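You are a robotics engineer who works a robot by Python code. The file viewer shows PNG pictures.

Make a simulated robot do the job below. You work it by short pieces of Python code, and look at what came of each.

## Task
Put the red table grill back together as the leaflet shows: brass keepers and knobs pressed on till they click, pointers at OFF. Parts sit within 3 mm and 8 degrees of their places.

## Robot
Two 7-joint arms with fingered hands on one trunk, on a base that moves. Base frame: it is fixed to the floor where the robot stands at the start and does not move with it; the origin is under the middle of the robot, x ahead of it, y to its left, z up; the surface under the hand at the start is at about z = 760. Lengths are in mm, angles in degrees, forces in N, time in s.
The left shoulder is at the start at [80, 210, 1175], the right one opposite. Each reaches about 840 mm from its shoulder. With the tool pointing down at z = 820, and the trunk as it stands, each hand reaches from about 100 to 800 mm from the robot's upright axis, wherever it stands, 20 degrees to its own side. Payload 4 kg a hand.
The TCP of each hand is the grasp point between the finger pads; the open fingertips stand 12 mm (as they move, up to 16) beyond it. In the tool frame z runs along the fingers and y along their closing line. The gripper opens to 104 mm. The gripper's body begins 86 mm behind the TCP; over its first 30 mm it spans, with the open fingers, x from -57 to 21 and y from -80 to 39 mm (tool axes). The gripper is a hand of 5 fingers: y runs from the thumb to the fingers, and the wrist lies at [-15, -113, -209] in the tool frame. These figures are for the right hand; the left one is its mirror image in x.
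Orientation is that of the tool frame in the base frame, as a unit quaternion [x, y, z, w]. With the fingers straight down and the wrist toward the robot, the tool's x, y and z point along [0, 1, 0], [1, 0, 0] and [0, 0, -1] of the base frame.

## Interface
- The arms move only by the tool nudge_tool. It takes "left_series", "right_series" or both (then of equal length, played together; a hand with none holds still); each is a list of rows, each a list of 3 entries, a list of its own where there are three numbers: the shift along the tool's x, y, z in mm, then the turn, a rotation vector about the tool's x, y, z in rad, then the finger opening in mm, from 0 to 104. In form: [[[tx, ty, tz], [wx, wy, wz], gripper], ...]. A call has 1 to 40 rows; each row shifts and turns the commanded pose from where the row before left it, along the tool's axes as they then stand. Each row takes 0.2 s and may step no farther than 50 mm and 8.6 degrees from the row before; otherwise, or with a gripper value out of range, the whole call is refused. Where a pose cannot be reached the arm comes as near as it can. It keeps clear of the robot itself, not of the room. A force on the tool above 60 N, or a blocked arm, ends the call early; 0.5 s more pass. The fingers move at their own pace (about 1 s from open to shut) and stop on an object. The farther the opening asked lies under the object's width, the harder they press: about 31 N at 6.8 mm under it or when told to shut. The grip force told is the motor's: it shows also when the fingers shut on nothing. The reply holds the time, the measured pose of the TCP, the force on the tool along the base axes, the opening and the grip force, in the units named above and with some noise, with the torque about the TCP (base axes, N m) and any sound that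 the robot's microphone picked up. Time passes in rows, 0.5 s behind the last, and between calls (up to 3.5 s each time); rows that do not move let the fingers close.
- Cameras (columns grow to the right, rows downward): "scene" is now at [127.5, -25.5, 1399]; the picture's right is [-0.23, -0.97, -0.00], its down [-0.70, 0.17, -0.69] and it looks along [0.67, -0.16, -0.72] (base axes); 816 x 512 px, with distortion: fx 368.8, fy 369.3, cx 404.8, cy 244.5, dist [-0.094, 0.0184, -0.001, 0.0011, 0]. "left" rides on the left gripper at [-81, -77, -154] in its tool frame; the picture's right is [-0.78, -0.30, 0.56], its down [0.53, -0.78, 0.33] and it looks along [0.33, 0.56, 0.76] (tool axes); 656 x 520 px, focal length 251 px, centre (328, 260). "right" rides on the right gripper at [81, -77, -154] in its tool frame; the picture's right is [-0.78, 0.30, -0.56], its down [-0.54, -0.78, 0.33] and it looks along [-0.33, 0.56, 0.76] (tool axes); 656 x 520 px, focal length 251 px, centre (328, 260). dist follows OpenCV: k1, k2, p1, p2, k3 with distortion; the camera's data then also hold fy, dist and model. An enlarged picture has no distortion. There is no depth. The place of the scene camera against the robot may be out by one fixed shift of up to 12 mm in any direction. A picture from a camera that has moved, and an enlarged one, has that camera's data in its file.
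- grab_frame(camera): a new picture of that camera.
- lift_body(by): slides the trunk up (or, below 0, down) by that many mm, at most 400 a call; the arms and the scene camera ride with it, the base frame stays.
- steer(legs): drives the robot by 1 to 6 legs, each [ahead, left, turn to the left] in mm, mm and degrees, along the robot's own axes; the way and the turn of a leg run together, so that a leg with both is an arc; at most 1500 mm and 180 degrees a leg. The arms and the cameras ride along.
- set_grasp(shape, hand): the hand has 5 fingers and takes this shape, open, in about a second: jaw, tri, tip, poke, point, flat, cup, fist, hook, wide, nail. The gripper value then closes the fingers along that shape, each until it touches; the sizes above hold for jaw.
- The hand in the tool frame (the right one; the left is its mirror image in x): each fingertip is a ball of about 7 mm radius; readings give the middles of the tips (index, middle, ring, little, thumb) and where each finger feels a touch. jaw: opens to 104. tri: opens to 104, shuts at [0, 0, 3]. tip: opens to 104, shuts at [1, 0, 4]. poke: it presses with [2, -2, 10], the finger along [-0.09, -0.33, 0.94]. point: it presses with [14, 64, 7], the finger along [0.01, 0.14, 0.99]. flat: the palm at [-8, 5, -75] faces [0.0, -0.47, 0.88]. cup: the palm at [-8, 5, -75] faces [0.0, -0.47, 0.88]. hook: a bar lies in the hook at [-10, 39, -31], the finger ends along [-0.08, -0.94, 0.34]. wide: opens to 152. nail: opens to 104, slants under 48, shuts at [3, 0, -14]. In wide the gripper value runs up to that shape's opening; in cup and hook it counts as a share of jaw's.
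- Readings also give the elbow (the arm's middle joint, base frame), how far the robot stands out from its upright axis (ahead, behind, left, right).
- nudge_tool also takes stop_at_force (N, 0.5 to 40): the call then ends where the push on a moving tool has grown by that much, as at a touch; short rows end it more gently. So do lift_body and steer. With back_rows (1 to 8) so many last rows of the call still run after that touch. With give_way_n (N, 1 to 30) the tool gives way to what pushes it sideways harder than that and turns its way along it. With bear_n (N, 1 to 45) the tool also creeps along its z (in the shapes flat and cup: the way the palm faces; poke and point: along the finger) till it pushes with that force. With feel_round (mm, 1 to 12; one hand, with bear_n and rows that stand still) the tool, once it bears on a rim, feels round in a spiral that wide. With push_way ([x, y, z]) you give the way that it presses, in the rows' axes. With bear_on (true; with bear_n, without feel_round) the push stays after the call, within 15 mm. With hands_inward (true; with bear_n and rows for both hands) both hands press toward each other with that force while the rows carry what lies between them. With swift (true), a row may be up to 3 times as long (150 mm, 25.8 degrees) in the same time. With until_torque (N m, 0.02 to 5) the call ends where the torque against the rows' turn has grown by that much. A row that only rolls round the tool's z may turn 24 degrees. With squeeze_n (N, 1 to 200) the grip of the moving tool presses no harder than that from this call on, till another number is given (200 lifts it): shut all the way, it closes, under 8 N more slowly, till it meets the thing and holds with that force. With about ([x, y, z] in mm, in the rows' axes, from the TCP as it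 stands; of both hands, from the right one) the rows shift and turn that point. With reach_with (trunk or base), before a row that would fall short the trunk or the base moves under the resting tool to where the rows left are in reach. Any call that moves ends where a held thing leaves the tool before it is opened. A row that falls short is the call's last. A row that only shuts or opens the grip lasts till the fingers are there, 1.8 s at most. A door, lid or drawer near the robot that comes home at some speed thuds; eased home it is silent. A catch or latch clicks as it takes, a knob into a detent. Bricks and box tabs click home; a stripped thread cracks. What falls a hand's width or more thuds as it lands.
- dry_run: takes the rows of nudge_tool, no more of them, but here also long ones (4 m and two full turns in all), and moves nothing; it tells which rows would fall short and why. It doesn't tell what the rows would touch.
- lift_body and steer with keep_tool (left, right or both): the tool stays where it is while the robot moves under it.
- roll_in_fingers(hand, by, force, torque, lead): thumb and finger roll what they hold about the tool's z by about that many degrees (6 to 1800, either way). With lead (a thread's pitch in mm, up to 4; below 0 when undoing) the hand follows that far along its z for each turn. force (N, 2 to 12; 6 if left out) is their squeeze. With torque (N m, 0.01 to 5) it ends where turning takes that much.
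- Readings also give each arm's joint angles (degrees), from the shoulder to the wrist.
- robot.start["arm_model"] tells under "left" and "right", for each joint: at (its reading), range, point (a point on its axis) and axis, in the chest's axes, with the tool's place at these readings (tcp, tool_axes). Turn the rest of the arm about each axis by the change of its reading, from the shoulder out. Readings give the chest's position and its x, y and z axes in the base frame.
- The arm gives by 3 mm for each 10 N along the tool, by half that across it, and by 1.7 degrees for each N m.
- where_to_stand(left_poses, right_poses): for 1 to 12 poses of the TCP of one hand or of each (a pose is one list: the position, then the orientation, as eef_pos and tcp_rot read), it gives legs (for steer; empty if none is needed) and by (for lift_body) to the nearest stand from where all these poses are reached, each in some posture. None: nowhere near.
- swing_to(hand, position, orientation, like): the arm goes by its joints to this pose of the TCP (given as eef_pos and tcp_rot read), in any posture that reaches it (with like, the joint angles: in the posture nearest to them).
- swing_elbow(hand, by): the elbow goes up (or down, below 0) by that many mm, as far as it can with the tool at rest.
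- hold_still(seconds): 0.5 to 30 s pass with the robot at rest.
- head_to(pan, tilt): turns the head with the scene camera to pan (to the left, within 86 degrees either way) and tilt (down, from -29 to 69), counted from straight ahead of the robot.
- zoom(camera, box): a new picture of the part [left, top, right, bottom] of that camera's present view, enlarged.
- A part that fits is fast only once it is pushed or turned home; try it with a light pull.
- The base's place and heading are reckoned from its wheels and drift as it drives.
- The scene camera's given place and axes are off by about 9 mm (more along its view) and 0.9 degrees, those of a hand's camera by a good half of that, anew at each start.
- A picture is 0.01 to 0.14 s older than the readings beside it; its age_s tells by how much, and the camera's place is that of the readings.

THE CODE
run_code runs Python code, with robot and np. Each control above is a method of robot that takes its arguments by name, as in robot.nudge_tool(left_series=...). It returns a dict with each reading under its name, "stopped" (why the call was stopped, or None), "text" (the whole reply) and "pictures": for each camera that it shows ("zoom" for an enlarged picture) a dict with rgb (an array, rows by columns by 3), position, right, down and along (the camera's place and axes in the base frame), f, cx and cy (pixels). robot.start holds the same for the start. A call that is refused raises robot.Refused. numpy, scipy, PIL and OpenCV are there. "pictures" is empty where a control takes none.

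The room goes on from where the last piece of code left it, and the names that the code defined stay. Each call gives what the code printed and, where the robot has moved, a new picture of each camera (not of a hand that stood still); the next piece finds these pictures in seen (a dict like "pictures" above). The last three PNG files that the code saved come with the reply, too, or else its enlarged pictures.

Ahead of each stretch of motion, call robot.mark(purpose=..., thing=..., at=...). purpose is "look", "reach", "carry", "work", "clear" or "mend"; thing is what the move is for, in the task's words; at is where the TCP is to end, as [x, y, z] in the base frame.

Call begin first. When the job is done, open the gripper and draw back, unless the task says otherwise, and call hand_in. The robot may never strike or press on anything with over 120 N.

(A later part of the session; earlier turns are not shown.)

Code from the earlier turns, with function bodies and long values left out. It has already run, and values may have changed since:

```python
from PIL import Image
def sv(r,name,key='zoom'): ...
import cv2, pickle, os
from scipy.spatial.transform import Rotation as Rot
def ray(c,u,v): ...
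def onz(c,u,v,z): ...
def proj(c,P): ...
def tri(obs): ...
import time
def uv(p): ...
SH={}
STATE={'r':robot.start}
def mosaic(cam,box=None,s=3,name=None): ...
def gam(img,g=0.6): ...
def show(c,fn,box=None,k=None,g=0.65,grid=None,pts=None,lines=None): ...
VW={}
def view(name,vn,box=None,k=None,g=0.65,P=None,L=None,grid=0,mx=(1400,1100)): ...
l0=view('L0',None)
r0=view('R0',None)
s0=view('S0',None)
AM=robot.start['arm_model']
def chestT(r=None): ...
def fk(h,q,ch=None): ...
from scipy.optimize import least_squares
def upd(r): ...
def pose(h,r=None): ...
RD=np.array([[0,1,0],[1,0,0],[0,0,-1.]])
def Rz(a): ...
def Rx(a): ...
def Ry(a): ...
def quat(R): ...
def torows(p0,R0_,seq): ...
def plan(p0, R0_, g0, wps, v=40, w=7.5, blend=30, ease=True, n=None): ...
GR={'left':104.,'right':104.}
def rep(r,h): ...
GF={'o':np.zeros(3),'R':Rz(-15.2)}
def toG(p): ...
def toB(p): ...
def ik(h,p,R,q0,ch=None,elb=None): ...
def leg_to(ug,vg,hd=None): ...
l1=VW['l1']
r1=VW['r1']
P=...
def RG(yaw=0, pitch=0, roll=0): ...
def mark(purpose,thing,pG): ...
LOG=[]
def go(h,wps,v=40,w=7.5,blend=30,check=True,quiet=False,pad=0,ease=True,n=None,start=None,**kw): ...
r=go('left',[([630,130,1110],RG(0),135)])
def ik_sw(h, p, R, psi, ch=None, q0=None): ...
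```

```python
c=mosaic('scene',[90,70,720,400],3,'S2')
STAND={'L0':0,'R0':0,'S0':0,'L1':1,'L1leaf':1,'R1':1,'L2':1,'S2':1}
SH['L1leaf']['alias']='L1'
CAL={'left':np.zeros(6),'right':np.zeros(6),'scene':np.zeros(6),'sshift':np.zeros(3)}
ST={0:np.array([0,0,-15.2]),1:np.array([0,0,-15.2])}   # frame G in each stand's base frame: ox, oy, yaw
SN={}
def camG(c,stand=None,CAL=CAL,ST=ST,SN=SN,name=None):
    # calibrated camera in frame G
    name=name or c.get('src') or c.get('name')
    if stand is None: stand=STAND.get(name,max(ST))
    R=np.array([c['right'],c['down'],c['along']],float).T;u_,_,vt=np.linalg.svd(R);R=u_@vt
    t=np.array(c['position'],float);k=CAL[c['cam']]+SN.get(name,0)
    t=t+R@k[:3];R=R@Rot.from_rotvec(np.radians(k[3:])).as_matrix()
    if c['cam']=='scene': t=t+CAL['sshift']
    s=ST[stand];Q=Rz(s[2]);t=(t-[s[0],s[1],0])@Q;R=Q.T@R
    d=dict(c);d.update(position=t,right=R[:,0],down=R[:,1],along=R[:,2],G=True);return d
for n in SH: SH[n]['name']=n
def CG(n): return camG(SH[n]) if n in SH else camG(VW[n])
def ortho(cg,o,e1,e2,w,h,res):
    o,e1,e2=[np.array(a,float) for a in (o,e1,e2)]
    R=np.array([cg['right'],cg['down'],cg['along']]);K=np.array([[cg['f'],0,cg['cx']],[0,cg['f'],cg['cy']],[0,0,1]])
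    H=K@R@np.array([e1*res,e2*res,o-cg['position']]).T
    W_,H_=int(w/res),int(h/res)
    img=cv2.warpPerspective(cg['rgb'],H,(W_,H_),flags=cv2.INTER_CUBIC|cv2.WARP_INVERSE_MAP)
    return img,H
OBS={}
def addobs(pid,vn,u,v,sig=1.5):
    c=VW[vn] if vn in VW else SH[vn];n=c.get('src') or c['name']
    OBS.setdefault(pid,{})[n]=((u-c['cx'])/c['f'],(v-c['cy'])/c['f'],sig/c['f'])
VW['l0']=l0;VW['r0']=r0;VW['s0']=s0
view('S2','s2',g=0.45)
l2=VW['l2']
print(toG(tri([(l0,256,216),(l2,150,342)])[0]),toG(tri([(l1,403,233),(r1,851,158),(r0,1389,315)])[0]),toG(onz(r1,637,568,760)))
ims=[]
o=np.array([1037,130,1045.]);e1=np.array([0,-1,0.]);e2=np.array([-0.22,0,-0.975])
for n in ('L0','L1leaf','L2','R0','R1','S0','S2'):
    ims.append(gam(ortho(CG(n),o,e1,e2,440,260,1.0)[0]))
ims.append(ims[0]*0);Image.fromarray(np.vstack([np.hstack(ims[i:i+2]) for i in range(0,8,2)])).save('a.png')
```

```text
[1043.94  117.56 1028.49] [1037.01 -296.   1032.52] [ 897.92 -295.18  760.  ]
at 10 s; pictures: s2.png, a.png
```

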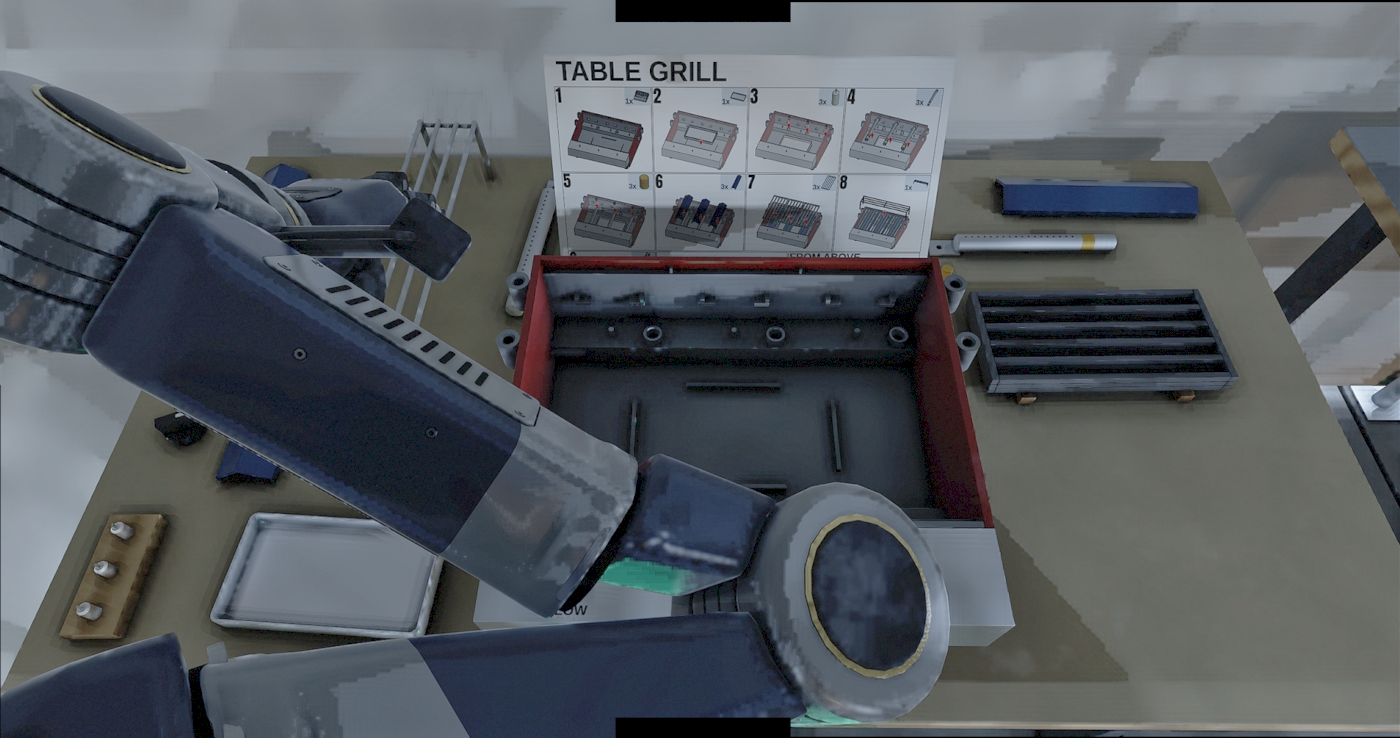

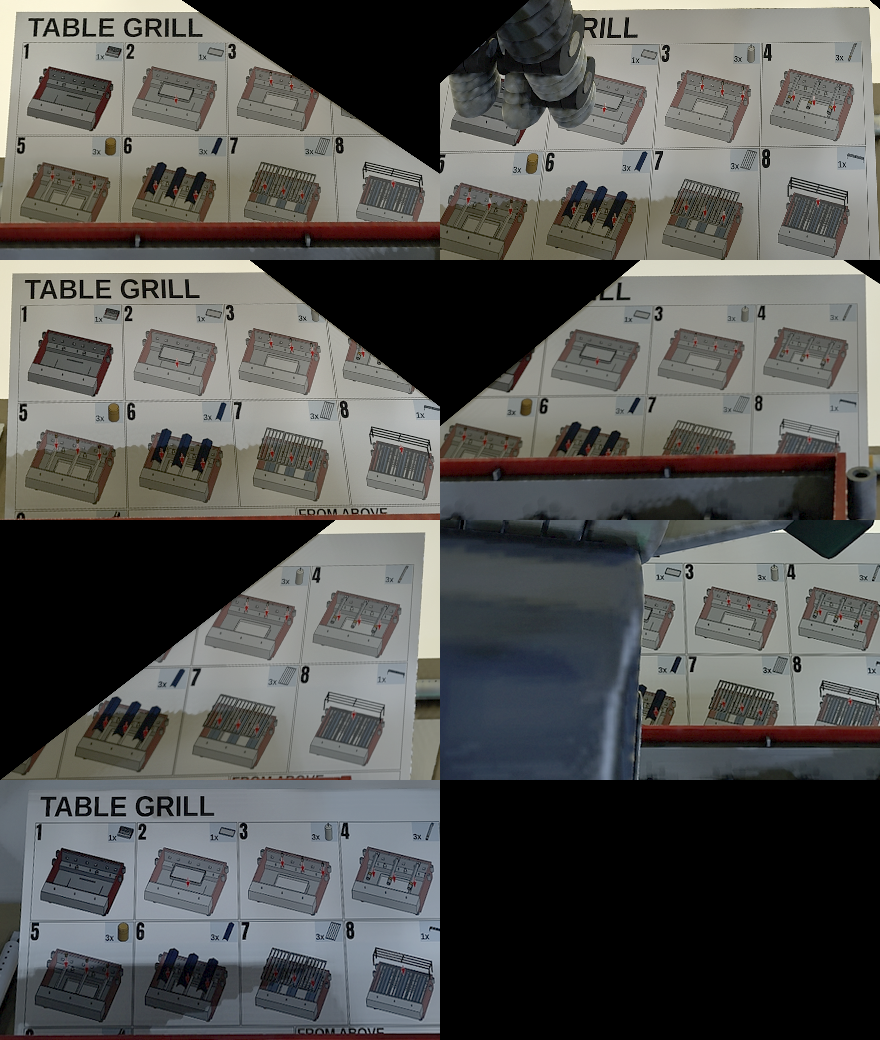

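```python
LM={}
def gray(img): 
    g=cv2.cvtColor(gam(img),cv2.COLOR_RGB2GRAY).astype(np.float32);return g
def patch(cg,P,e1,e2,half,res):
    n=int(round(half/res));o=np.array(P)-n*res*np.array(e1)-n*res*np.array(e2)
    img,H=ortho(cg,o,e1,e2,(2*n+1.01)*res,(2*n+1.01)*res,res);return img,H,n
def add_lm(pid,ref,P,e1,e2,half=12,res=0.35):
    cg=CG(ref);img,H,n=patch(cg,P,e1,e2,half,res)
    LM[pid]=dict(P=np.array(P,float),e1=np.array(e1,float),e2=np.array(e2,float),half=half,res=res,T=gray(img))
    q=proj(cg,P)[0];addobs(pid,ref,*q,sig=1.0)
def find_lm(name,search=15,thr=0.75,ids=None,off=(0,0,0)):
    cg=CG(name);H_,W_=cg['rgb'].shape[:2];k=0
    for pid,l in LM.items():
        if ids is not None and pid not in ids: continue
        P=l['P']+np.array(off)
        if (P-cg['position'])@cg['along']<30: continue
        q=proj(cg,P)[0]
        if not(15<q[0]<W_-15 and 15<q[1]<H_-15): continue
        img,H,n=patch(cg,P,l['e1'],l['e2'],l['half']+search,l['res'])
        m=cv2.matchTemplate(cv2.GaussianBlur(gray(img),(0,0),1.2),cv2.GaussianBlur(l['T'],(0,0),1.2),cv2.TM_CCOEFF_NORMED)
        _,s,_,(x,y)=cv2.minMaxLoc(m)
        if s<thr or x in(0,m.shape[1]-1) or y in(0,m.shape[0]-1): continue
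        dx=0.5*(m[y,x-1]-m[y,x+1])/(m[y,x-1]-2*m[y,x]+m[y,x+1]);dy=0.5*(m[y-1,x]-m[y+1,x])/(m[y-1,x]-2*m[y,x]+m[y+1,x])
        nt=(l['T'].shape[0]-1)/2;w=H@np.array([x+dx+nt,y+dy+nt,1]);addobs(pid,name,w[0]/w[2],w[1]/w[2],sig=max(0.7,cg['f']/1200));k+=1
    return k
o=np.array([1043.9,117.6,1029.]);e1=np.array([-6.9,-413.6,0]);e1/=np.linalg.norm(e1);e2=np.array([897.9-1037,0,760-1032.]);e2-=e1*(e1@e2);e2/=np.linalg.norm(e2)
LEAF=(o,e1,e2)
# leaflet landmarks from the scene picture
cg=CG('S2');img,H=ortho(cg,o-20*e1-20*e2,e1,e2,460,240,0.5);g=gray(img)
mask=np.zeros(g.shape,np.uint8);mask[70:420,90:850]=1
cs=cv2.goodFeaturesToTrack(cv2.GaussianBlur(g,(0,0),2),45,0.02,50,mask=mask,blockSize=15)[:,0]
for i,(x,y) in enumerate(cs): add_lm('lf%d'%i,'S2',o-20*e1-20*e2+0.5*x*e1+0.5*y*e2,e1,e2,14,0.4)
for n in ('L0','L1leaf','L2','R0','R1','S0'): print(n,find_lm(n,search=30,thr=0.72))
# panel print, reference L1
EX,EY=np.array([0,-1.,0]),np.array([-1.,0,0])
l1g=camG(VW['l1'])
for i,(u,v) in enumerate([(331,990),(494,938),(700,873),(307,1053),(469,1008),(674,950),(547,1052),(783,997)]):
    add_lm('pn%d'%i,'L1',onz(l1g,u,v,945),EX,EY,15,0.3)
for n in ('L0','L2','R0','S0','S2'): print(n,find_lm(n,search=20,thr=0.7,ids=['pn%d'%i for i in range(8)]))
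for k,o_ in {'pegL':[('l0',510,556),('r0',716,149),('l1',267,676),('l2',484,628),('s2',611,329)],
'pegM':[('l0',708,454),('l1',369,617),('r1',166,273),('r0',871,326),('l2',678,496),('s0',783,295),('s2',734,330)],
'pegR':[('l0',958,325),('l1',486,551),('r1',433,447),('r0',1013,485),('l2',917,333),('s2',857,331)],
'ringL':[('l0',574,529),('r0',765,215),('l1',302,659),('l2',548,592),('s2',653,333)],
'ringM':[('l0',788,420),('l1',408,599),('r1',258,342),('r0',914,385),('l2',757,451),('s0',824,299),('s2',775,334)],
'ringR':[('l0',1064,278),('r0',1051,540),('s0',944,301),('l1',533,529),('l2',1014,277),('s2',898,335)],
'sockRb':[('l0',1197,55),('l1',562,465),('r1',601,453),('r0',1169,512),('s0',1002,240),('s2',956,282)],
'sockRf':[('l0',1305,137),('l1',620,535),('r1',516,529),('r0',1123,556),('s0',1019,282),('l2',1156,46),('s2',968,341)],
'sockLb':[('l0',349,549),('l2',322,653),('s2',518,280)],'sockLf':[('l0',361,629),('l2',370,741),('s2',508,339)],
'stemM':[('l0',898,830),('r0',449,317),('s0',822,445),('l1',519,998)],'stemR':[('r0',743,613),('s0',994,448),('l1',742,938)],'stemL':[('l0',560,924),('l1',343,1048),('l2',836,1108)],
'keep1':[('l1',669,556),('r1',573,713),('r0',1036,722)],'keep2':[('l1',544,393),('r1',752,537),('r0',1160,607)],'hole1':[('l1',520,370),('r1',778,513),('r0',1171,590),('s2',940,247)],
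'tabBR':[('l1',779,44),('r1',1163,667),('s0',1219,198),('s2',1209,160)],'panFR':[('r0',818,826),('s0',1101,498),('l1',963,981),('s2',1015,625)],'panFL':[('l0',439,1047),('l2',699,1299),('s2',473,622)],
'grBL':[('l1',584,407),('r1',744,571),('s2',970,290)],'grBR':[('l1',885,216),('r1',1028,764),('s2',1200,289),('s0',1229,286)]}.items():
    for a in o_: addobs(k,*a,sig=1.5)
PTS={}
def BA(names=None,verbose=True,fixcal=False,free_st=None):
    ob=[(pid,n,*v) for pid,d in OBS.items() if len(d)>=2 for n,v in d.items()]
    pids=sorted({a[0] for a in ob});ns=sorted({a[1] for a in ob})
    pi=np.array([pids.index(a[0]) for a in ob]);ni=np.array([ns.index(a[1]) for a in ob]);xy=np.array([[a[2],a[3],1] for a in ob]);sg=np.array([a[4] for a in ob])
    sts=[s for s in ST if s!=1]
    meta={n:{k:v for k,v in SH[n].items() if k!='rgb'} for n in ns}
    def unpack(x):
        C={'left':x[0:6],'right':x[6:12],'scene':x[12:18],'sshift':x[18:21]};S=dict(ST);i=21
        for s in sts: S[s]=x[i:i+3];i+=3
        N={n:x[i+6*j:i+6*j+6] for j,n in enumerate(ns)}
        return C,S,N
    x0=np.concatenate([CAL['left'],CAL['right'],CAL['scene'],CAL['sshift']]+[ST[s] for s in sts]+[SN.get(n,np.zeros(6)) for n in ns])
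    pm=np.concatenate([np.zeros(21)]+[ST[s] for s in sts]+[np.zeros(6*len(ns))])
    ps=np.concatenate([[3,3,4,.35,.35,.35]*2,[5,5,7,.55,.55,.55],[4,4,4]]+[[30,30,3]]*len(sts)+[[.3,.3,.3,.04,.04,.04]]*len(ns))
    def core(x):
        C,S,N=unpack(x);cs=[camG(meta[n],STAND[n],C,S,N,n) for n in ns]
        Rm=np.array([[c['right'],c['down'],c['along']] for c in cs])[ni];O=np.array([c['position'] for c in cs])[ni]
        d=np.einsum('ni,nij->nj',xy,Rm);d/=np.linalg.norm(d,axis=1)[:,None]
        M=np.eye(3)-d[:,:,None]*d[:,None,:];w=1/sg**2
        for it in range(2):
            A=np.zeros((len(pids),3,3));b=np.zeros((len(pids),3));np.add.at(A,pi,M*w[:,None,None]);np.add.at(b,pi,np.einsum('nij,nj->ni',M,O)*w[:,None])
            P=np.linalg.solve(A,b[...,None])[...,0];w=1/(sg*np.linalg.norm(P[pi]-O,axis=1))**2
        X=np.einsum('nij,nj->ni',Rm,P[pi]-O);e=(X[:,:2]/X[:,2:]-xy[:,:2])/sg[:,None]
        return P,e
    def f(x):
        P,e=core(x);e=e.ravel();e=np.sign(e)*np.sqrt(2*4*(np.sqrt(1+e*e/4)-1))
        return np.concatenate([e,(x-pm)/ps]+[g(dict(zip(pids,P))) for g in CONS])
    s=least_squares(f,x0,x_scale=ps,max_nfev=25)
    C,S,N=unpack(s.x);CAL.update(C);ST.update(S);SN.update(N);P,e=core(s.x);PTS.update(dict(zip(pids,P)))
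    for p in pids:
        if p in LM: LM[p]['P']=PTS[p]
    sd=np.sqrt(np.diag(np.linalg.inv(s.jac.T@s.jac)));en=np.linalg.norm(e,axis=1)
    if verbose:
        for k,i in (('left',0),('right',6),('scene',12)): print(k,CAL[k],'+-',sd[i:i+6])
        print('sshift',CAL['sshift'],'ST',ST);print('rms',{n:round(float(np.sqrt(np.median(en[ni==j]**2))),2) for j,n in enumerate(ns)})
    bad=[(ob[i][0],ob[i][1],round(float(en[i]),1)) for i in np.argsort(-en)[:12] if en[i]>3.5];print('bad',bad)
    return bad
CONS=[]
t=time.time();bad=BA();print(time.time()-t)
```

```text
L0 38
L1leaf 36
L2 40
R0 33
R1 18
S0 22
L0 6
L2 2
R0 6
S0 2
S2 0
left [-3.44 -2.62 -0.99 -0.59  0.52  0.08] +- [2.11 1.87 2.33 0.09 0.16 0.1 ]
right [-0.53  3.12  5.37  0.06  0.31  0.44] +- [1.97 1.94 2.37 0.17 0.09 0.1 ]
scene [-3.41 -2.31  2.29 -0.34 -0.46 -0.73] +- [3.41 3.28 3.3  0.14 0.13 0.1 ]
sshift [-1.68  2.7   0.78] ST {0: array([  0.2 ,   1.97, -15.52]), 1: array([  0. ,   0. , -15.2])}
rms {'L0': 0.51, 'L1': 0.45, 'L1leaf': 0.62, 'L2': 0.5, 'R0': 0.56, 'R1': 1.03, 'S0': 0.39, 'S2': 0.35}
bad [('lf44', 'L0', 137.3), ('lf2', 'L0', 123.2), ('lf8', 'L0', 116.1), ('lf21', 'L2', 105.1), ('sockRf', 'L2', 93.4), ('lf19', 'R1', 91.5), ('lf31', 'R1', 75.1), ('lf14', 'R0', 50.0), ('lf8', 'L2', 47.3), ('lf44', 'L2', 45.8), ('lf16', 'R1', 42.5), ('lf2', 'L2', 42.4)]
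1.882615566253662
at 10 s; pictures: none, as the robot has not moved
```

```python
def BAclean(n=6,verbose=True):
    for i in range(n):
        bad=BA(verbose=False)
        if not bad: break
        seenp=set()
        for p,nm,e in bad:
            if p not in seenp: OBS[p].pop(nm);seenp.add(p)
    BA(verbose=verbose)
BAclean()
for k in PTS:
    if k[:2]!='lf': print(k,PTS[k].round(1))
def top(name,z,u0,u1,v0,v1,res=0.3,fn=None,g=0.6,step=20,P=None,L=None):
    # top-down map at height z; up = +u, left = +v
    cg=CG(name) if isinstance(name,str) else name
    img,H=ortho(cg,[u1,v1,z],EX,EY,v1-v0,u1-u0,res);o=gam(img,g).copy()
    if step:
        for v in range(int(np.ceil(v0/step))*step,int(v1)+1,step):
            X=int(round((v1-v)/res));cv2.line(o,(X,0),(X,8),(255,255,0),1);cv2.putText(o,str(v),(X-12,20),0,0.38,(255,255,0),1)
            for u in range(int(np.ceil(u0/step))*step,int(u1)+1,step): cv2.circle(o,(X,int(round((u1-u)/res))),1,(255,255,0),-1)
        for u in range(int(np.ceil(u0/step))*step,int(u1)+1,step):
            Y=int(round((u1-u)/res));cv2.line(o,(0,Y),(8,Y),(255,255,0),1);cv2.putText(o,str(u),(10,Y+4),0,0.38,(255,255,0),1)
    def px(p):
        q=np.linalg.solve(H,np.append(proj(cg,p)[0],1));return q[:2]/q[2]
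    if P is not None:
        for p in np.atleast_2d(P): cv2.drawMarker(o,tuple(int(round(a)) for a in px(p)),(255,0,255),0,9,1)
    if L is not None:
        for l in L: cv2.polylines(o,[(np.array([px(p) for p in l])*16).round().astype(np.int32)],False,(0,255,255),1,cv2.LINE_AA,4)
    if fn:
        Image.fromarray(o).save(fn+'.png');TOP[fn]=dict(cg={k:v for k,v in cg.items() if k!='rgb'},H=H,z=z,u1=u1,v1=v1,res=res)
    return o
TOP={}
def tpx(fn,x,y):
    t=TOP[fn];w=t['H']@np.array([x,y,1.]);return (t['cg'],w[0]/w[2],w[1]/w[2])
def tpt(fn,x,y,z=None):
    return onz(*tpx(fn,x,y),TOP[fn]['z'] if z is None else z)
top('L1',823,550,860,-300,130,0.32,'t1',g=0.5);top('L2',823,550,860,-300,130,0.32,'t2',g=0.5);top('S2',823,550,860,-300,130,0.32,'t3',g=0.35);
```

```text
bad [('lf44', 'L0', 137.3), ('lf2', 'L0', 123.2), ('lf8', 'L0', 116.1), ('lf21', 'L2', 105.1), ('sockRf', 'L2', 93.4), ('lf19', 'R1', 91.5), ('lf31', 'R1', 75.1), ('lf14', 'R0', 50.0), ('lf8', 'L2', 47.3), ('lf44', 'L2', 45.8), ('lf16', 'R1', 42.5), ('lf2', 'L2', 42.4)]
bad [('lf17', 'R0', 40.1), ('lf29', 'L0', 36.6), ('lf42', 'L0', 26.5), ('lf22', 'R0', 22.9), ('lf42', 'R0', 22.8), ('lf42', 'L1leaf', 15.2), ('lf17', 'L2', 14.3), ('lf17', 'L0', 14.1), ('lf29', 'L2', 13.6), ('lf22', 'L1leaf', 11.1), ('lf42', 'L2', 10.5), ('lf42', 'S2', 7.5)]
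bad [('lf42', 'R0', 28.3), ('lf42', 'L1leaf', 11.1)]
bad []
left [-3.76 -2.4  -2.21 -0.54  0.35 -0.05] +- [2.11 1.87 2.32 0.09 0.15 0.1 ]
right [-1.38  3.24  5.81  0.28  0.35  0.58] +- [1.96 1.94 2.37 0.17 0.09 0.1 ]
scene [-2.66 -1.4   1.85 -0.18 -0.62 -0.77] +- [3.41 3.25 3.28 0.14 0.13 0.1 ]
sshift [-1.69  2.24  0.89] ST {0: array([  0.15,   3.06, -15.54]), 1: array([  0. ,   0. , -15.2])}
rms {'L0': 0.2, 'L1': 0.33, 'L1leaf': 0.14, 'L2': 0.12, 'R0': 0.21, 'R1': 0.32, 'S0': 0.2, 'S2': 0.13}
bad []
grBL [ 926.9 -362.4  802.4]
grBR [ 934.2 -629.9  804.9]
hole1 [1025.8 -347.   770.2]
keep1 [ 764.4 -337.6  783.6]
keep2 [ 975.9 -347.5  782.9]
panFL [491.5 113.1 931. ]
panFR [ 501.8 -291.3  931.7]
pegL [815.3  47.5 861.1]
pegM [819.8 -81.4 858.7]
pegR [ 822.6 -210.5  859.2]
pn0 [560.1  42.4 932.4]
pn1 [563.1 -87.2 932. ]
pn2 [ 566.  -217.1  931.3]
pn3 [529.9  76.7 932.6]
pn4 [532.8 -52.6 932.1]
pn5 [ 536.2 -182.5  931.5]
pn6 [505.4 -88.4 931.7]
pn7 [ 507.9 -218.4  931.3]
ringL [814.5   4.3 857.3]
ringM [ 817.3 -124.8  856.6]
ringR [ 820.  -254.   856.8]
sockLb [820.3 132.4 929.9]
sockLf [748.9 129.1 932.5]
sockRb [ 829.5 -294.5  930.9]
sockRf [ 759.9 -295.6  931. ]
stemL [530.7  41.3 943. ]
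stemM [533.7 -88.1 942.3]
stemR [ 536.5 -217.6  942. ]
tabBR [1202.9 -749.2  764. ]
at 10 s; pictures: t1.png, t2.png, t3.png
```

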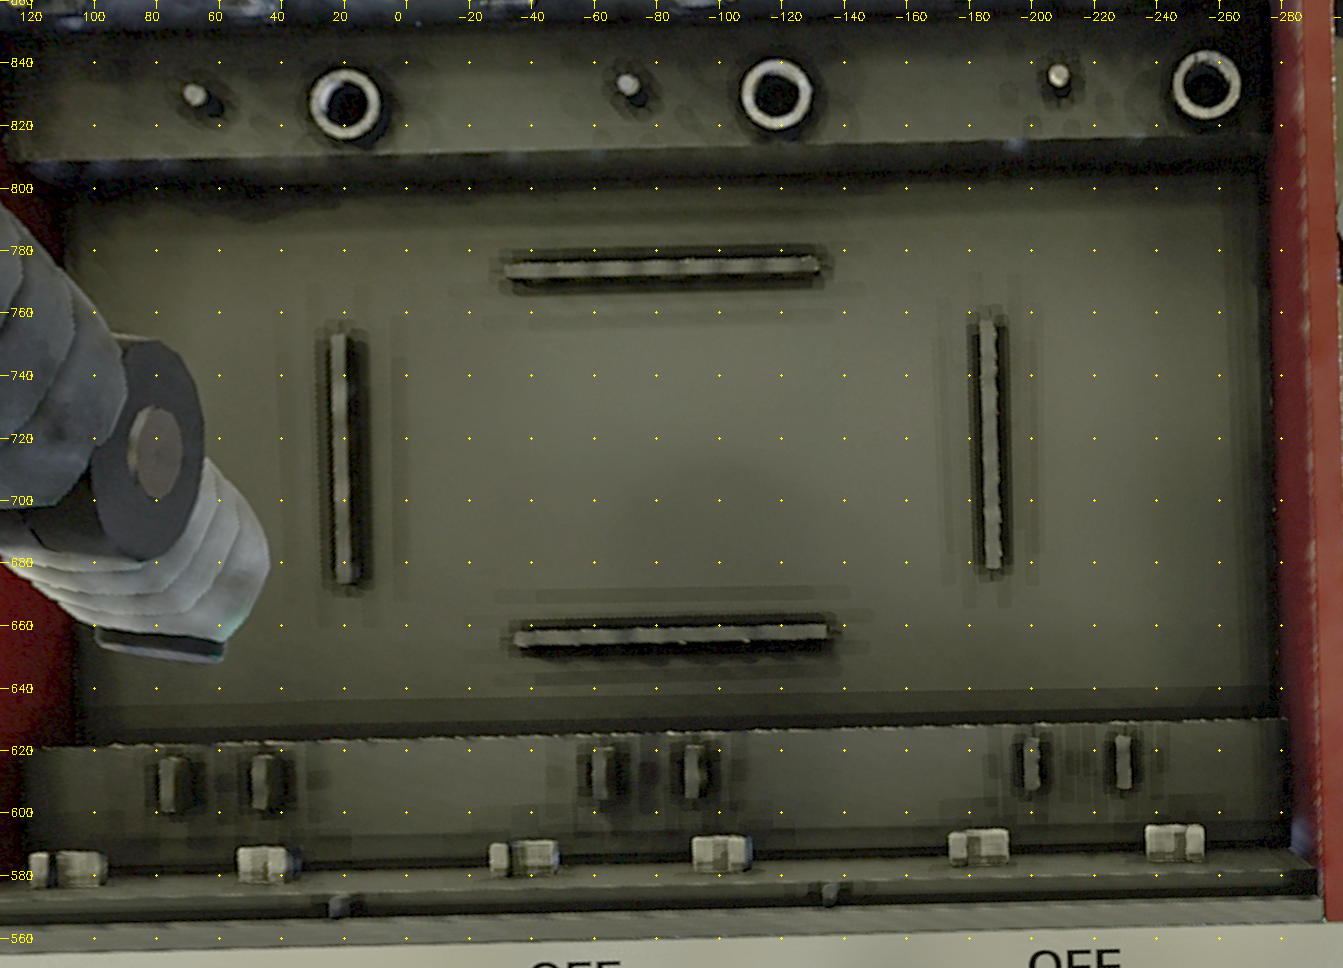

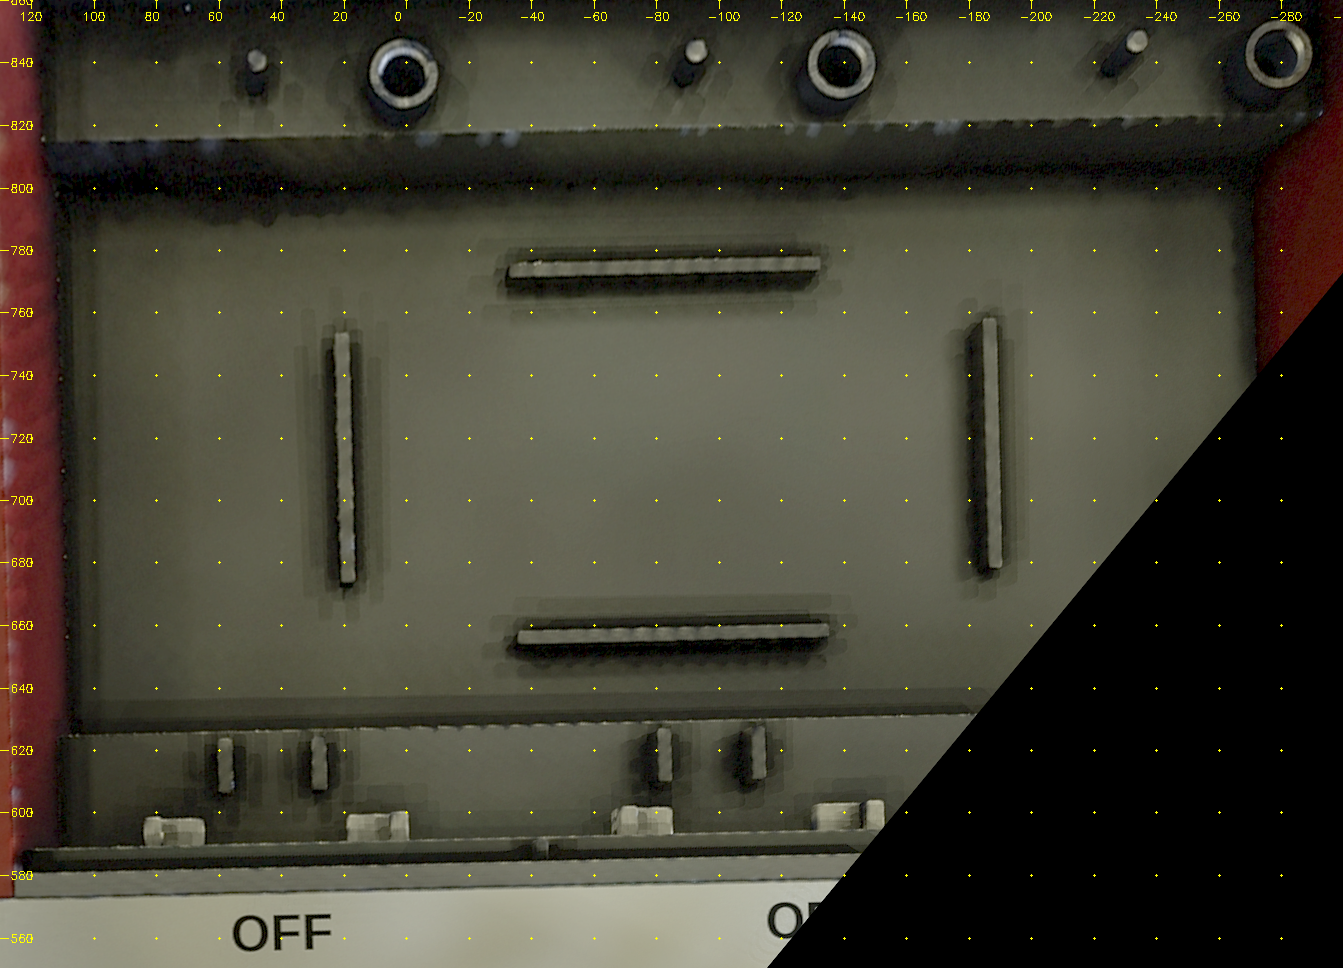

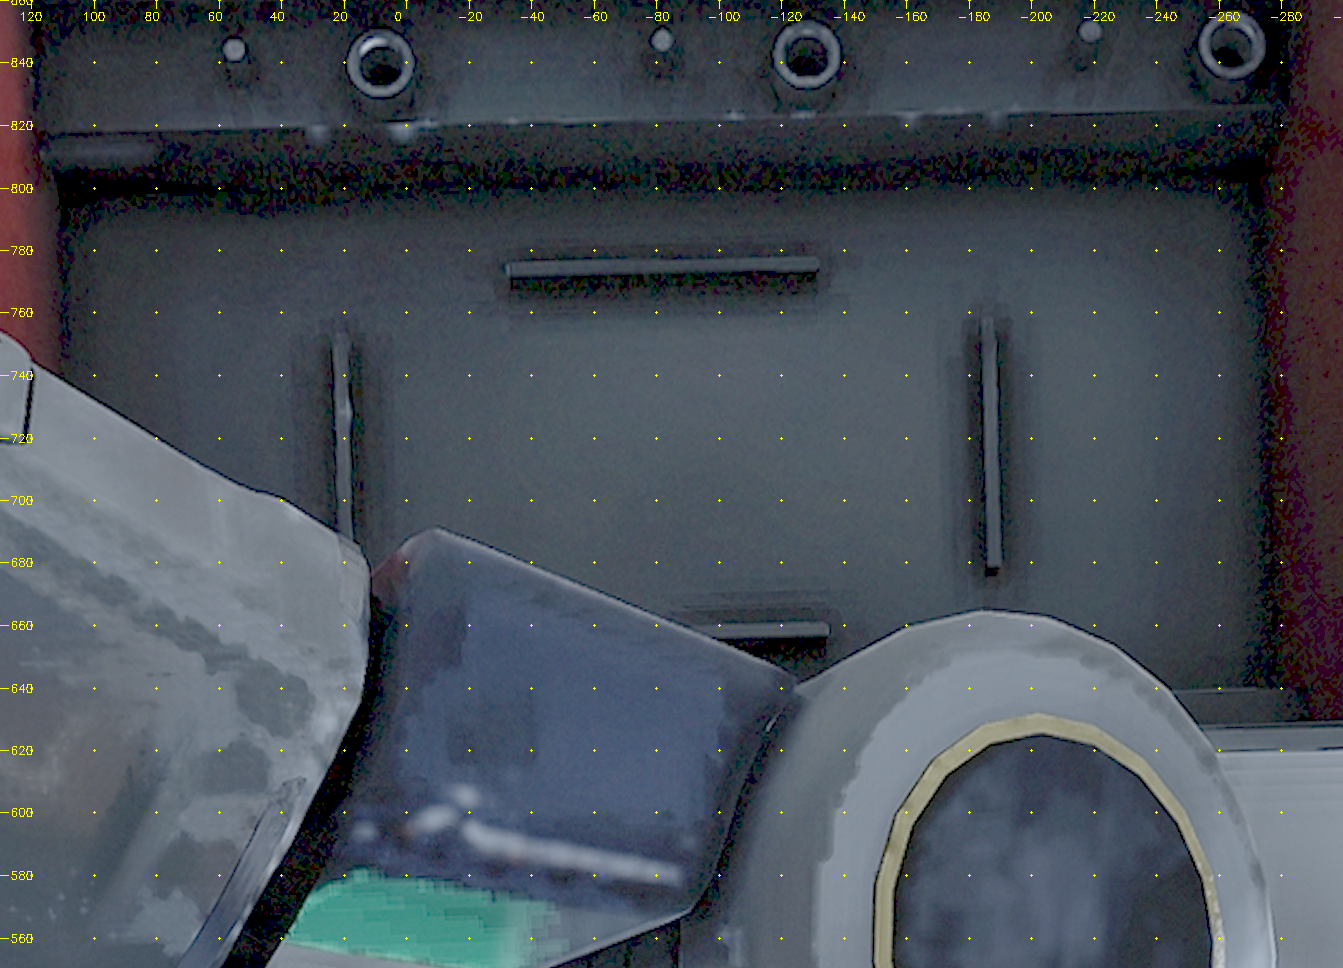

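```python
def setGF(s=None):
    s=ST[max(ST) if s is None else s];GF['o']=np.array([s[0],s[1],0.]);GF['R']=Rz(s[2])
def reframe(c_old,c_new,ang):
    Q=Rz(ang);c_old=np.array([*c_old,0.]);c_new=np.array([*c_new,0.])
    for s in ST:
        o=np.array([ST[s][0],ST[s][1],0])+Rz(ST[s][2])@(c_old-Q@c_new);ST[s]=np.array([o[0],o[1],ST[s][2]+ang])
    for l in LM.values():
        l['P']=(l['P']-c_old)@Q+c_new;l['e1']=l['e1']@Q;l['e2']=l['e2']@Q
    setGF()
for k,o_ in {'ribLb':[('t1',338,335),('t2',341,334),('t3',341,334)],'ribLf':[('t1',344,583),('t2',347,582)],'ribRb':[('t1',988,320),('t2',989,318),('t3',988,318)],'ribRf':[('t1',993,568),('t2',995,567),('t3',993,567)],
 'ribBl':[('t1',507,271),('t2',510,270),('t3',508,270)],'ribBr':[('t1',818,264),('t2',820,262),('t3',819,263)],'ribFl':[('t1',516,639),('t2',518,637)],'ribFr':[('t1',826,631),('t2',828,630),('t3',828,630)],
 'pegL':[('t1',195,95),('t2',257,61),('t3',234,49)],'pegM':[('t1',627,84),('t2',696,50),('t3',662,40)],'pegR':[('t1',1058,75),('t2',1137,41),('t3',1091,32)],
 'ringL':[('t1',345,103),('t2',404,74),('t3',381,64)],'ringM':[('t1',776,94),('t2',841,63),('t3',807,55)],'ringR':[('t1',1206,85),('t2',1279,55),('t3',1232,46)],
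 'crL1':[('t1',174,784),('t2',225,765)],'crL2':[('t1',264,781),('t2',319,763)],'crM1':[('t1',603,773),('t2',664,754)],'crM2':[('t1',694,771),('t2',758,753)]}.items():
    for fn,x,y in o_:
        cg,u,v=tpx(fn,x,y);addobs(k,cg['name'],u,v,sig=0.8)
BAclean(verbose=False)
cen=np.mean([PTS[k] for k in PTS if k.startswith('rib')],0)
a=np.mean([np.degrees(np.arctan2(-(PTS[l]-PTS[r_])[0],(PTS[l]-PTS[r_])[1])) for l,r_ in (('pegL','pegR'),('ringL','ringR'),('stemL','stemR'),('pn0','pn2'),('pn3','pn5'))]);print(cen,a)
reframe(cen[:2],[700,0],a);BA()
for k in PTS:
    if k[:2]!='lf': print(k,PTS[k].round(1))
print('robot',toG([*STATE['r']['robot x, y, heading'][:2],0]))
top('L2',782,490,670,250,660,0.3,'t1');top('S2',782,490,670,250,660,0.3,'t2',g=0.45);top('S0',782,490,670,250,660,0.3,'t3');
```

```text
bad []
bad []
[715.54 -83.88 824.07] 1.3087062978869326
left [-3.7  -2.4  -2.3  -0.52  0.37 -0.04] +- [2.1  1.85 2.31 0.08 0.15 0.1 ]
right [-1.52  3.2   5.79  0.27  0.38  0.6 ] +- [1.95 1.93 2.36 0.16 0.09 0.1 ]
scene [-2.75 -1.29  1.88 -0.17 -0.59 -0.77] +- [3.4  3.22 3.26 0.14 0.13 0.1 ]
sshift [-1.62  2.29  1.01] ST {0: array([-11.43, -97.12, -14.25]), 1: array([ -11.01, -100.5 ,  -13.89])}
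rms {'L0': 0.21, 'L1': 0.3, 'L1leaf': 0.14, 'L2': 0.18, 'R0': 0.18, 'R1': 0.34, 'S0': 0.21, 'S2': 0.14}
bad []
grBL [ 904.7 -283.5  803. ]
grBR [ 905.6 -550.8  805.7]
hole1 [1003.8 -270.5  770.8]
keep1 [ 742.9 -255.   784.1]
keep2 [ 953.9 -269.8  783.4]
panFL [480.6 201.9 930.9]
panFR [ 481.6 -202.6  932. ]
pegL [804.1 129.3 860.4]
pegM [804.9   0.1 859.1]
pegR [ 804.3 -129.3  859.7]
pn0 [547.5 129.6 932.2]
pn1 [547.6  -0.1 932. ]
pn2 [ 547.4 -130.   931.5]
pn3 [518.1 164.6 932.4]
pn4 [518.1  35.2 932.1]
pn5 [518.5 -94.7 931.6]
pn6 [489.8   0.  931.8]
pn7 [ 489.4 -130.   931.4]
ringL [801.5  85.7 857.1]
ringM [801.6 -43.7 856.5]
ringR [ 801.2 -173.2  856.7]
sockLb [809.9 213.6 929.8]
sockLf [738.4 212.  932.4]
sockRb [ 809.  -213.4  931.2]
sockRf [ 739.4 -212.9  931.3]
stemL [518.1 129.2 942.8]
stemM [518.1  -0.3 942.3]
stemR [ 518.  -129.9  942.2]
tabBR [1171.2 -676.3  764.9]
crL1 [598.4 143.4 854.9]
crL2 [598.4 115.6 855.9]
crM1 [598.6  13.3 856.1]
crM2 [598.3 -14.3 856.6]
ribBl [758.6  49.5 824.3]
ribBr [758.8 -49.8 823.9]
ribFl [641.4  49.4 824.1]
ribFr [641.4 -49.7 823.8]
ribLb [739.4 103.7 824.3]
ribLf [660.2 103.7 824.5]
ribRb [ 739.8 -103.5  823.8]
ribRf [ 660.3 -103.3  823.9]
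robot [221.32  24.45   0.  ]
at 10 s; pictures: t1.png, t2.png, t3.png
```

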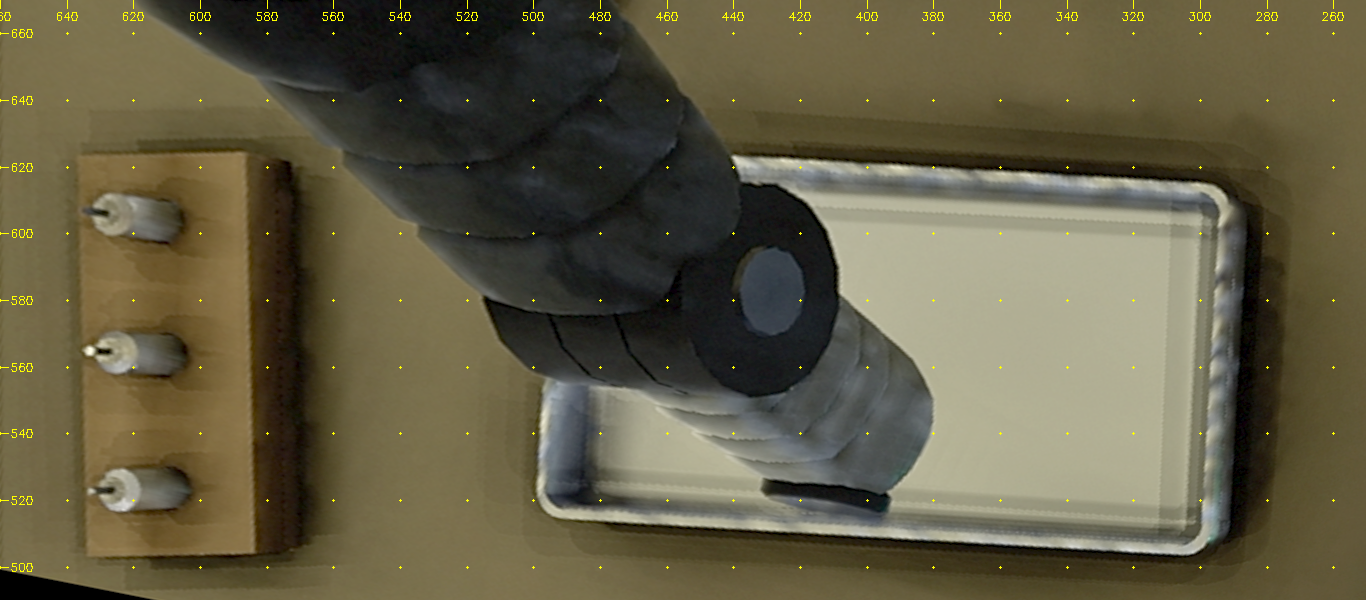

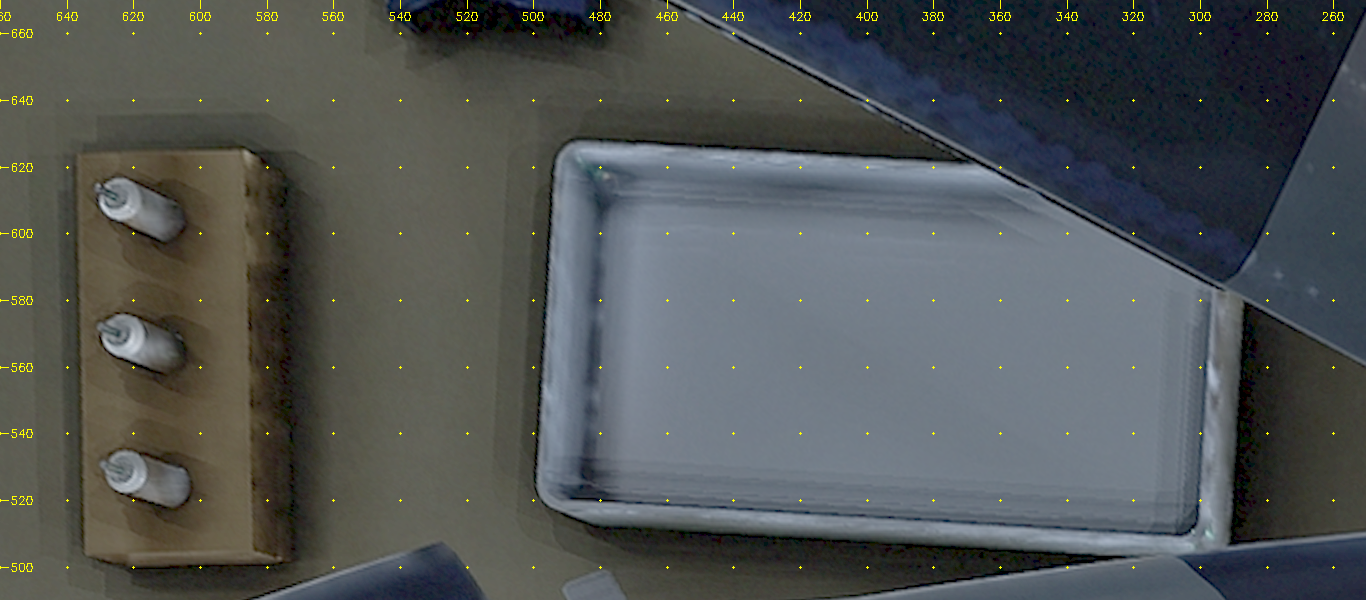

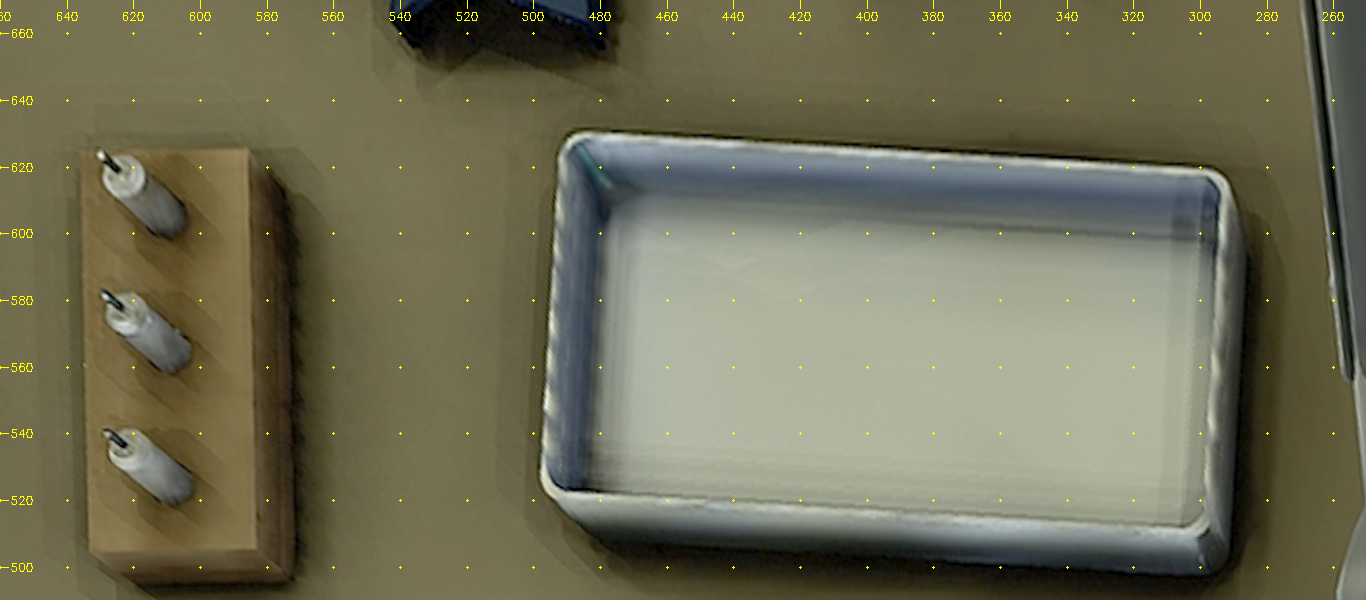

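```python
def rect(c,yaw,a,b,z):
    Q=Rz(yaw);return np.array([np.array([c[0],c[1],z])+Q@np.array([x,y,0]) for x,y in ((a,b),(a,-b),(-a,-b),(-a,b),(a,b))])
tc=[563.3,391.3];ty=3.0
L=[rect(tc,-ty,55,100,789)]
ims=[top(n,789,490,640,270,510,0.25,L=L,g=g) for n,g in (('L2',.6),('S2',.45))]+[top('S0',789,490,640,270,510,0.25,L=L)]
Image.fromarray(np.vstack(ims)).save('a.png')
q0=np.array(STATE['r']['left_joint angles']);a=ik_sw('left',toB([563,391,880]),RG(-3),20,q0=[-40,-25,60,110,37,-68,-22]);print(a)
for s in np.linspace(0,1,9):
    p,R,pts=fk('left',q0+(a[0]-q0)*s);print(toG(p).round(),toG(pts[3]).round(),(GF['R'].T@R[:,2]).round(2))
```

```text
(array([-21.21, -17.29,  58.9 , 110.52,  36.98, -71.01, -37.61]), np.float64(0.07503450718167311), array([ 249.12,  100.96, 1012.97]))
[ 617.  221. 1111.] [ 422.  -10. 1174.] [-0. -0. -1.]
[ 649.  253. 1103.] [ 426.   23. 1125.] [ 0.08  0.11 -0.99]
[ 672.  280. 1089.] [ 421.   62. 1083.] [ 0.14  0.2  -0.97]
[ 685.  303. 1067.] [ 406.  104. 1048.] [ 0.17  0.25 -0.95]
[ 687.  324. 1036.] [ 380.  145. 1021.] [ 0.18  0.26 -0.95]
[676. 343. 998.] [ 345.  184. 1004.] [ 0.16  0.24 -0.96]
[652. 361. 957.] [302. 216. 996.] [ 0.12  0.19 -0.98]
[613. 377. 916.] [ 254.  242. 1000.] [ 0.06  0.11 -0.99]
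[563. 391. 880.] [ 204.  258. 1013.] [-0. -0. -1.]
at 10 s; pictures: a.png
```

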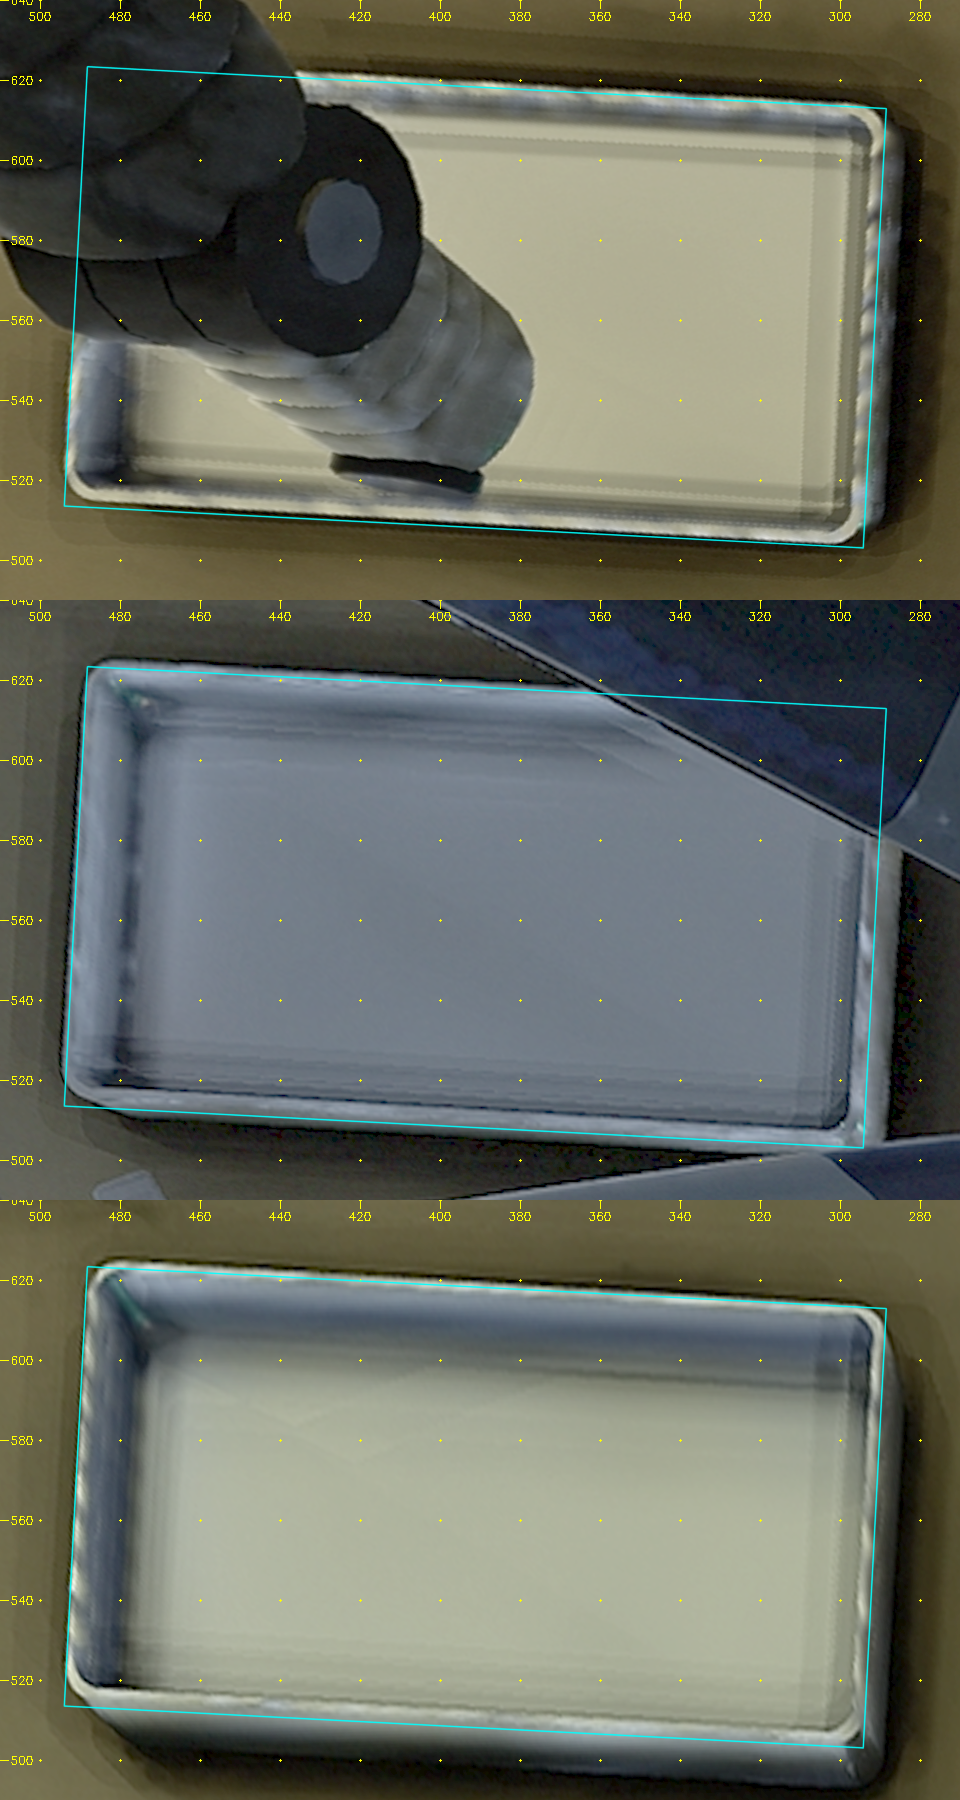

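```python
def swing(h,pG,R,like):
    r=upd(robot.swing_to(hand=h,position=[float(x) for x in toB(pG)],orientation=quat(R),like=[float(x) for x in like]));LOG.append(r['text']);rep(r,h);return r
def shot(cam,name,box=None,s=3):
    c=mosaic(cam,box,s,name);c['name']=name;STAND[name]=max(ST);return c
mark('reach','drip tray',[563.8,387,783])
r=swing('left',[563.8,387,865],RG(-3),a[0])
shot('left','L3',[220,60,656,520],3);shot('scene','S3',[90,70,720,400],3)
view('L3','l3');view('S3','s3',g=0.45);
```

```text
left t 13.2 stop: None | tcp [563.49 388.65 866.  ] F [0.0, 0.3, -1.2] T [-0.03, -0.02, 0.02] w 134.5 gf 0.1 elbow [ 199.15  253.63 1012.1 ] q [-19.6, -17.9, 56.2, 108.4, 37.0, -67.9, -38.3]
at 13 s; pictures: scene, left, l3.png, s3.png
```

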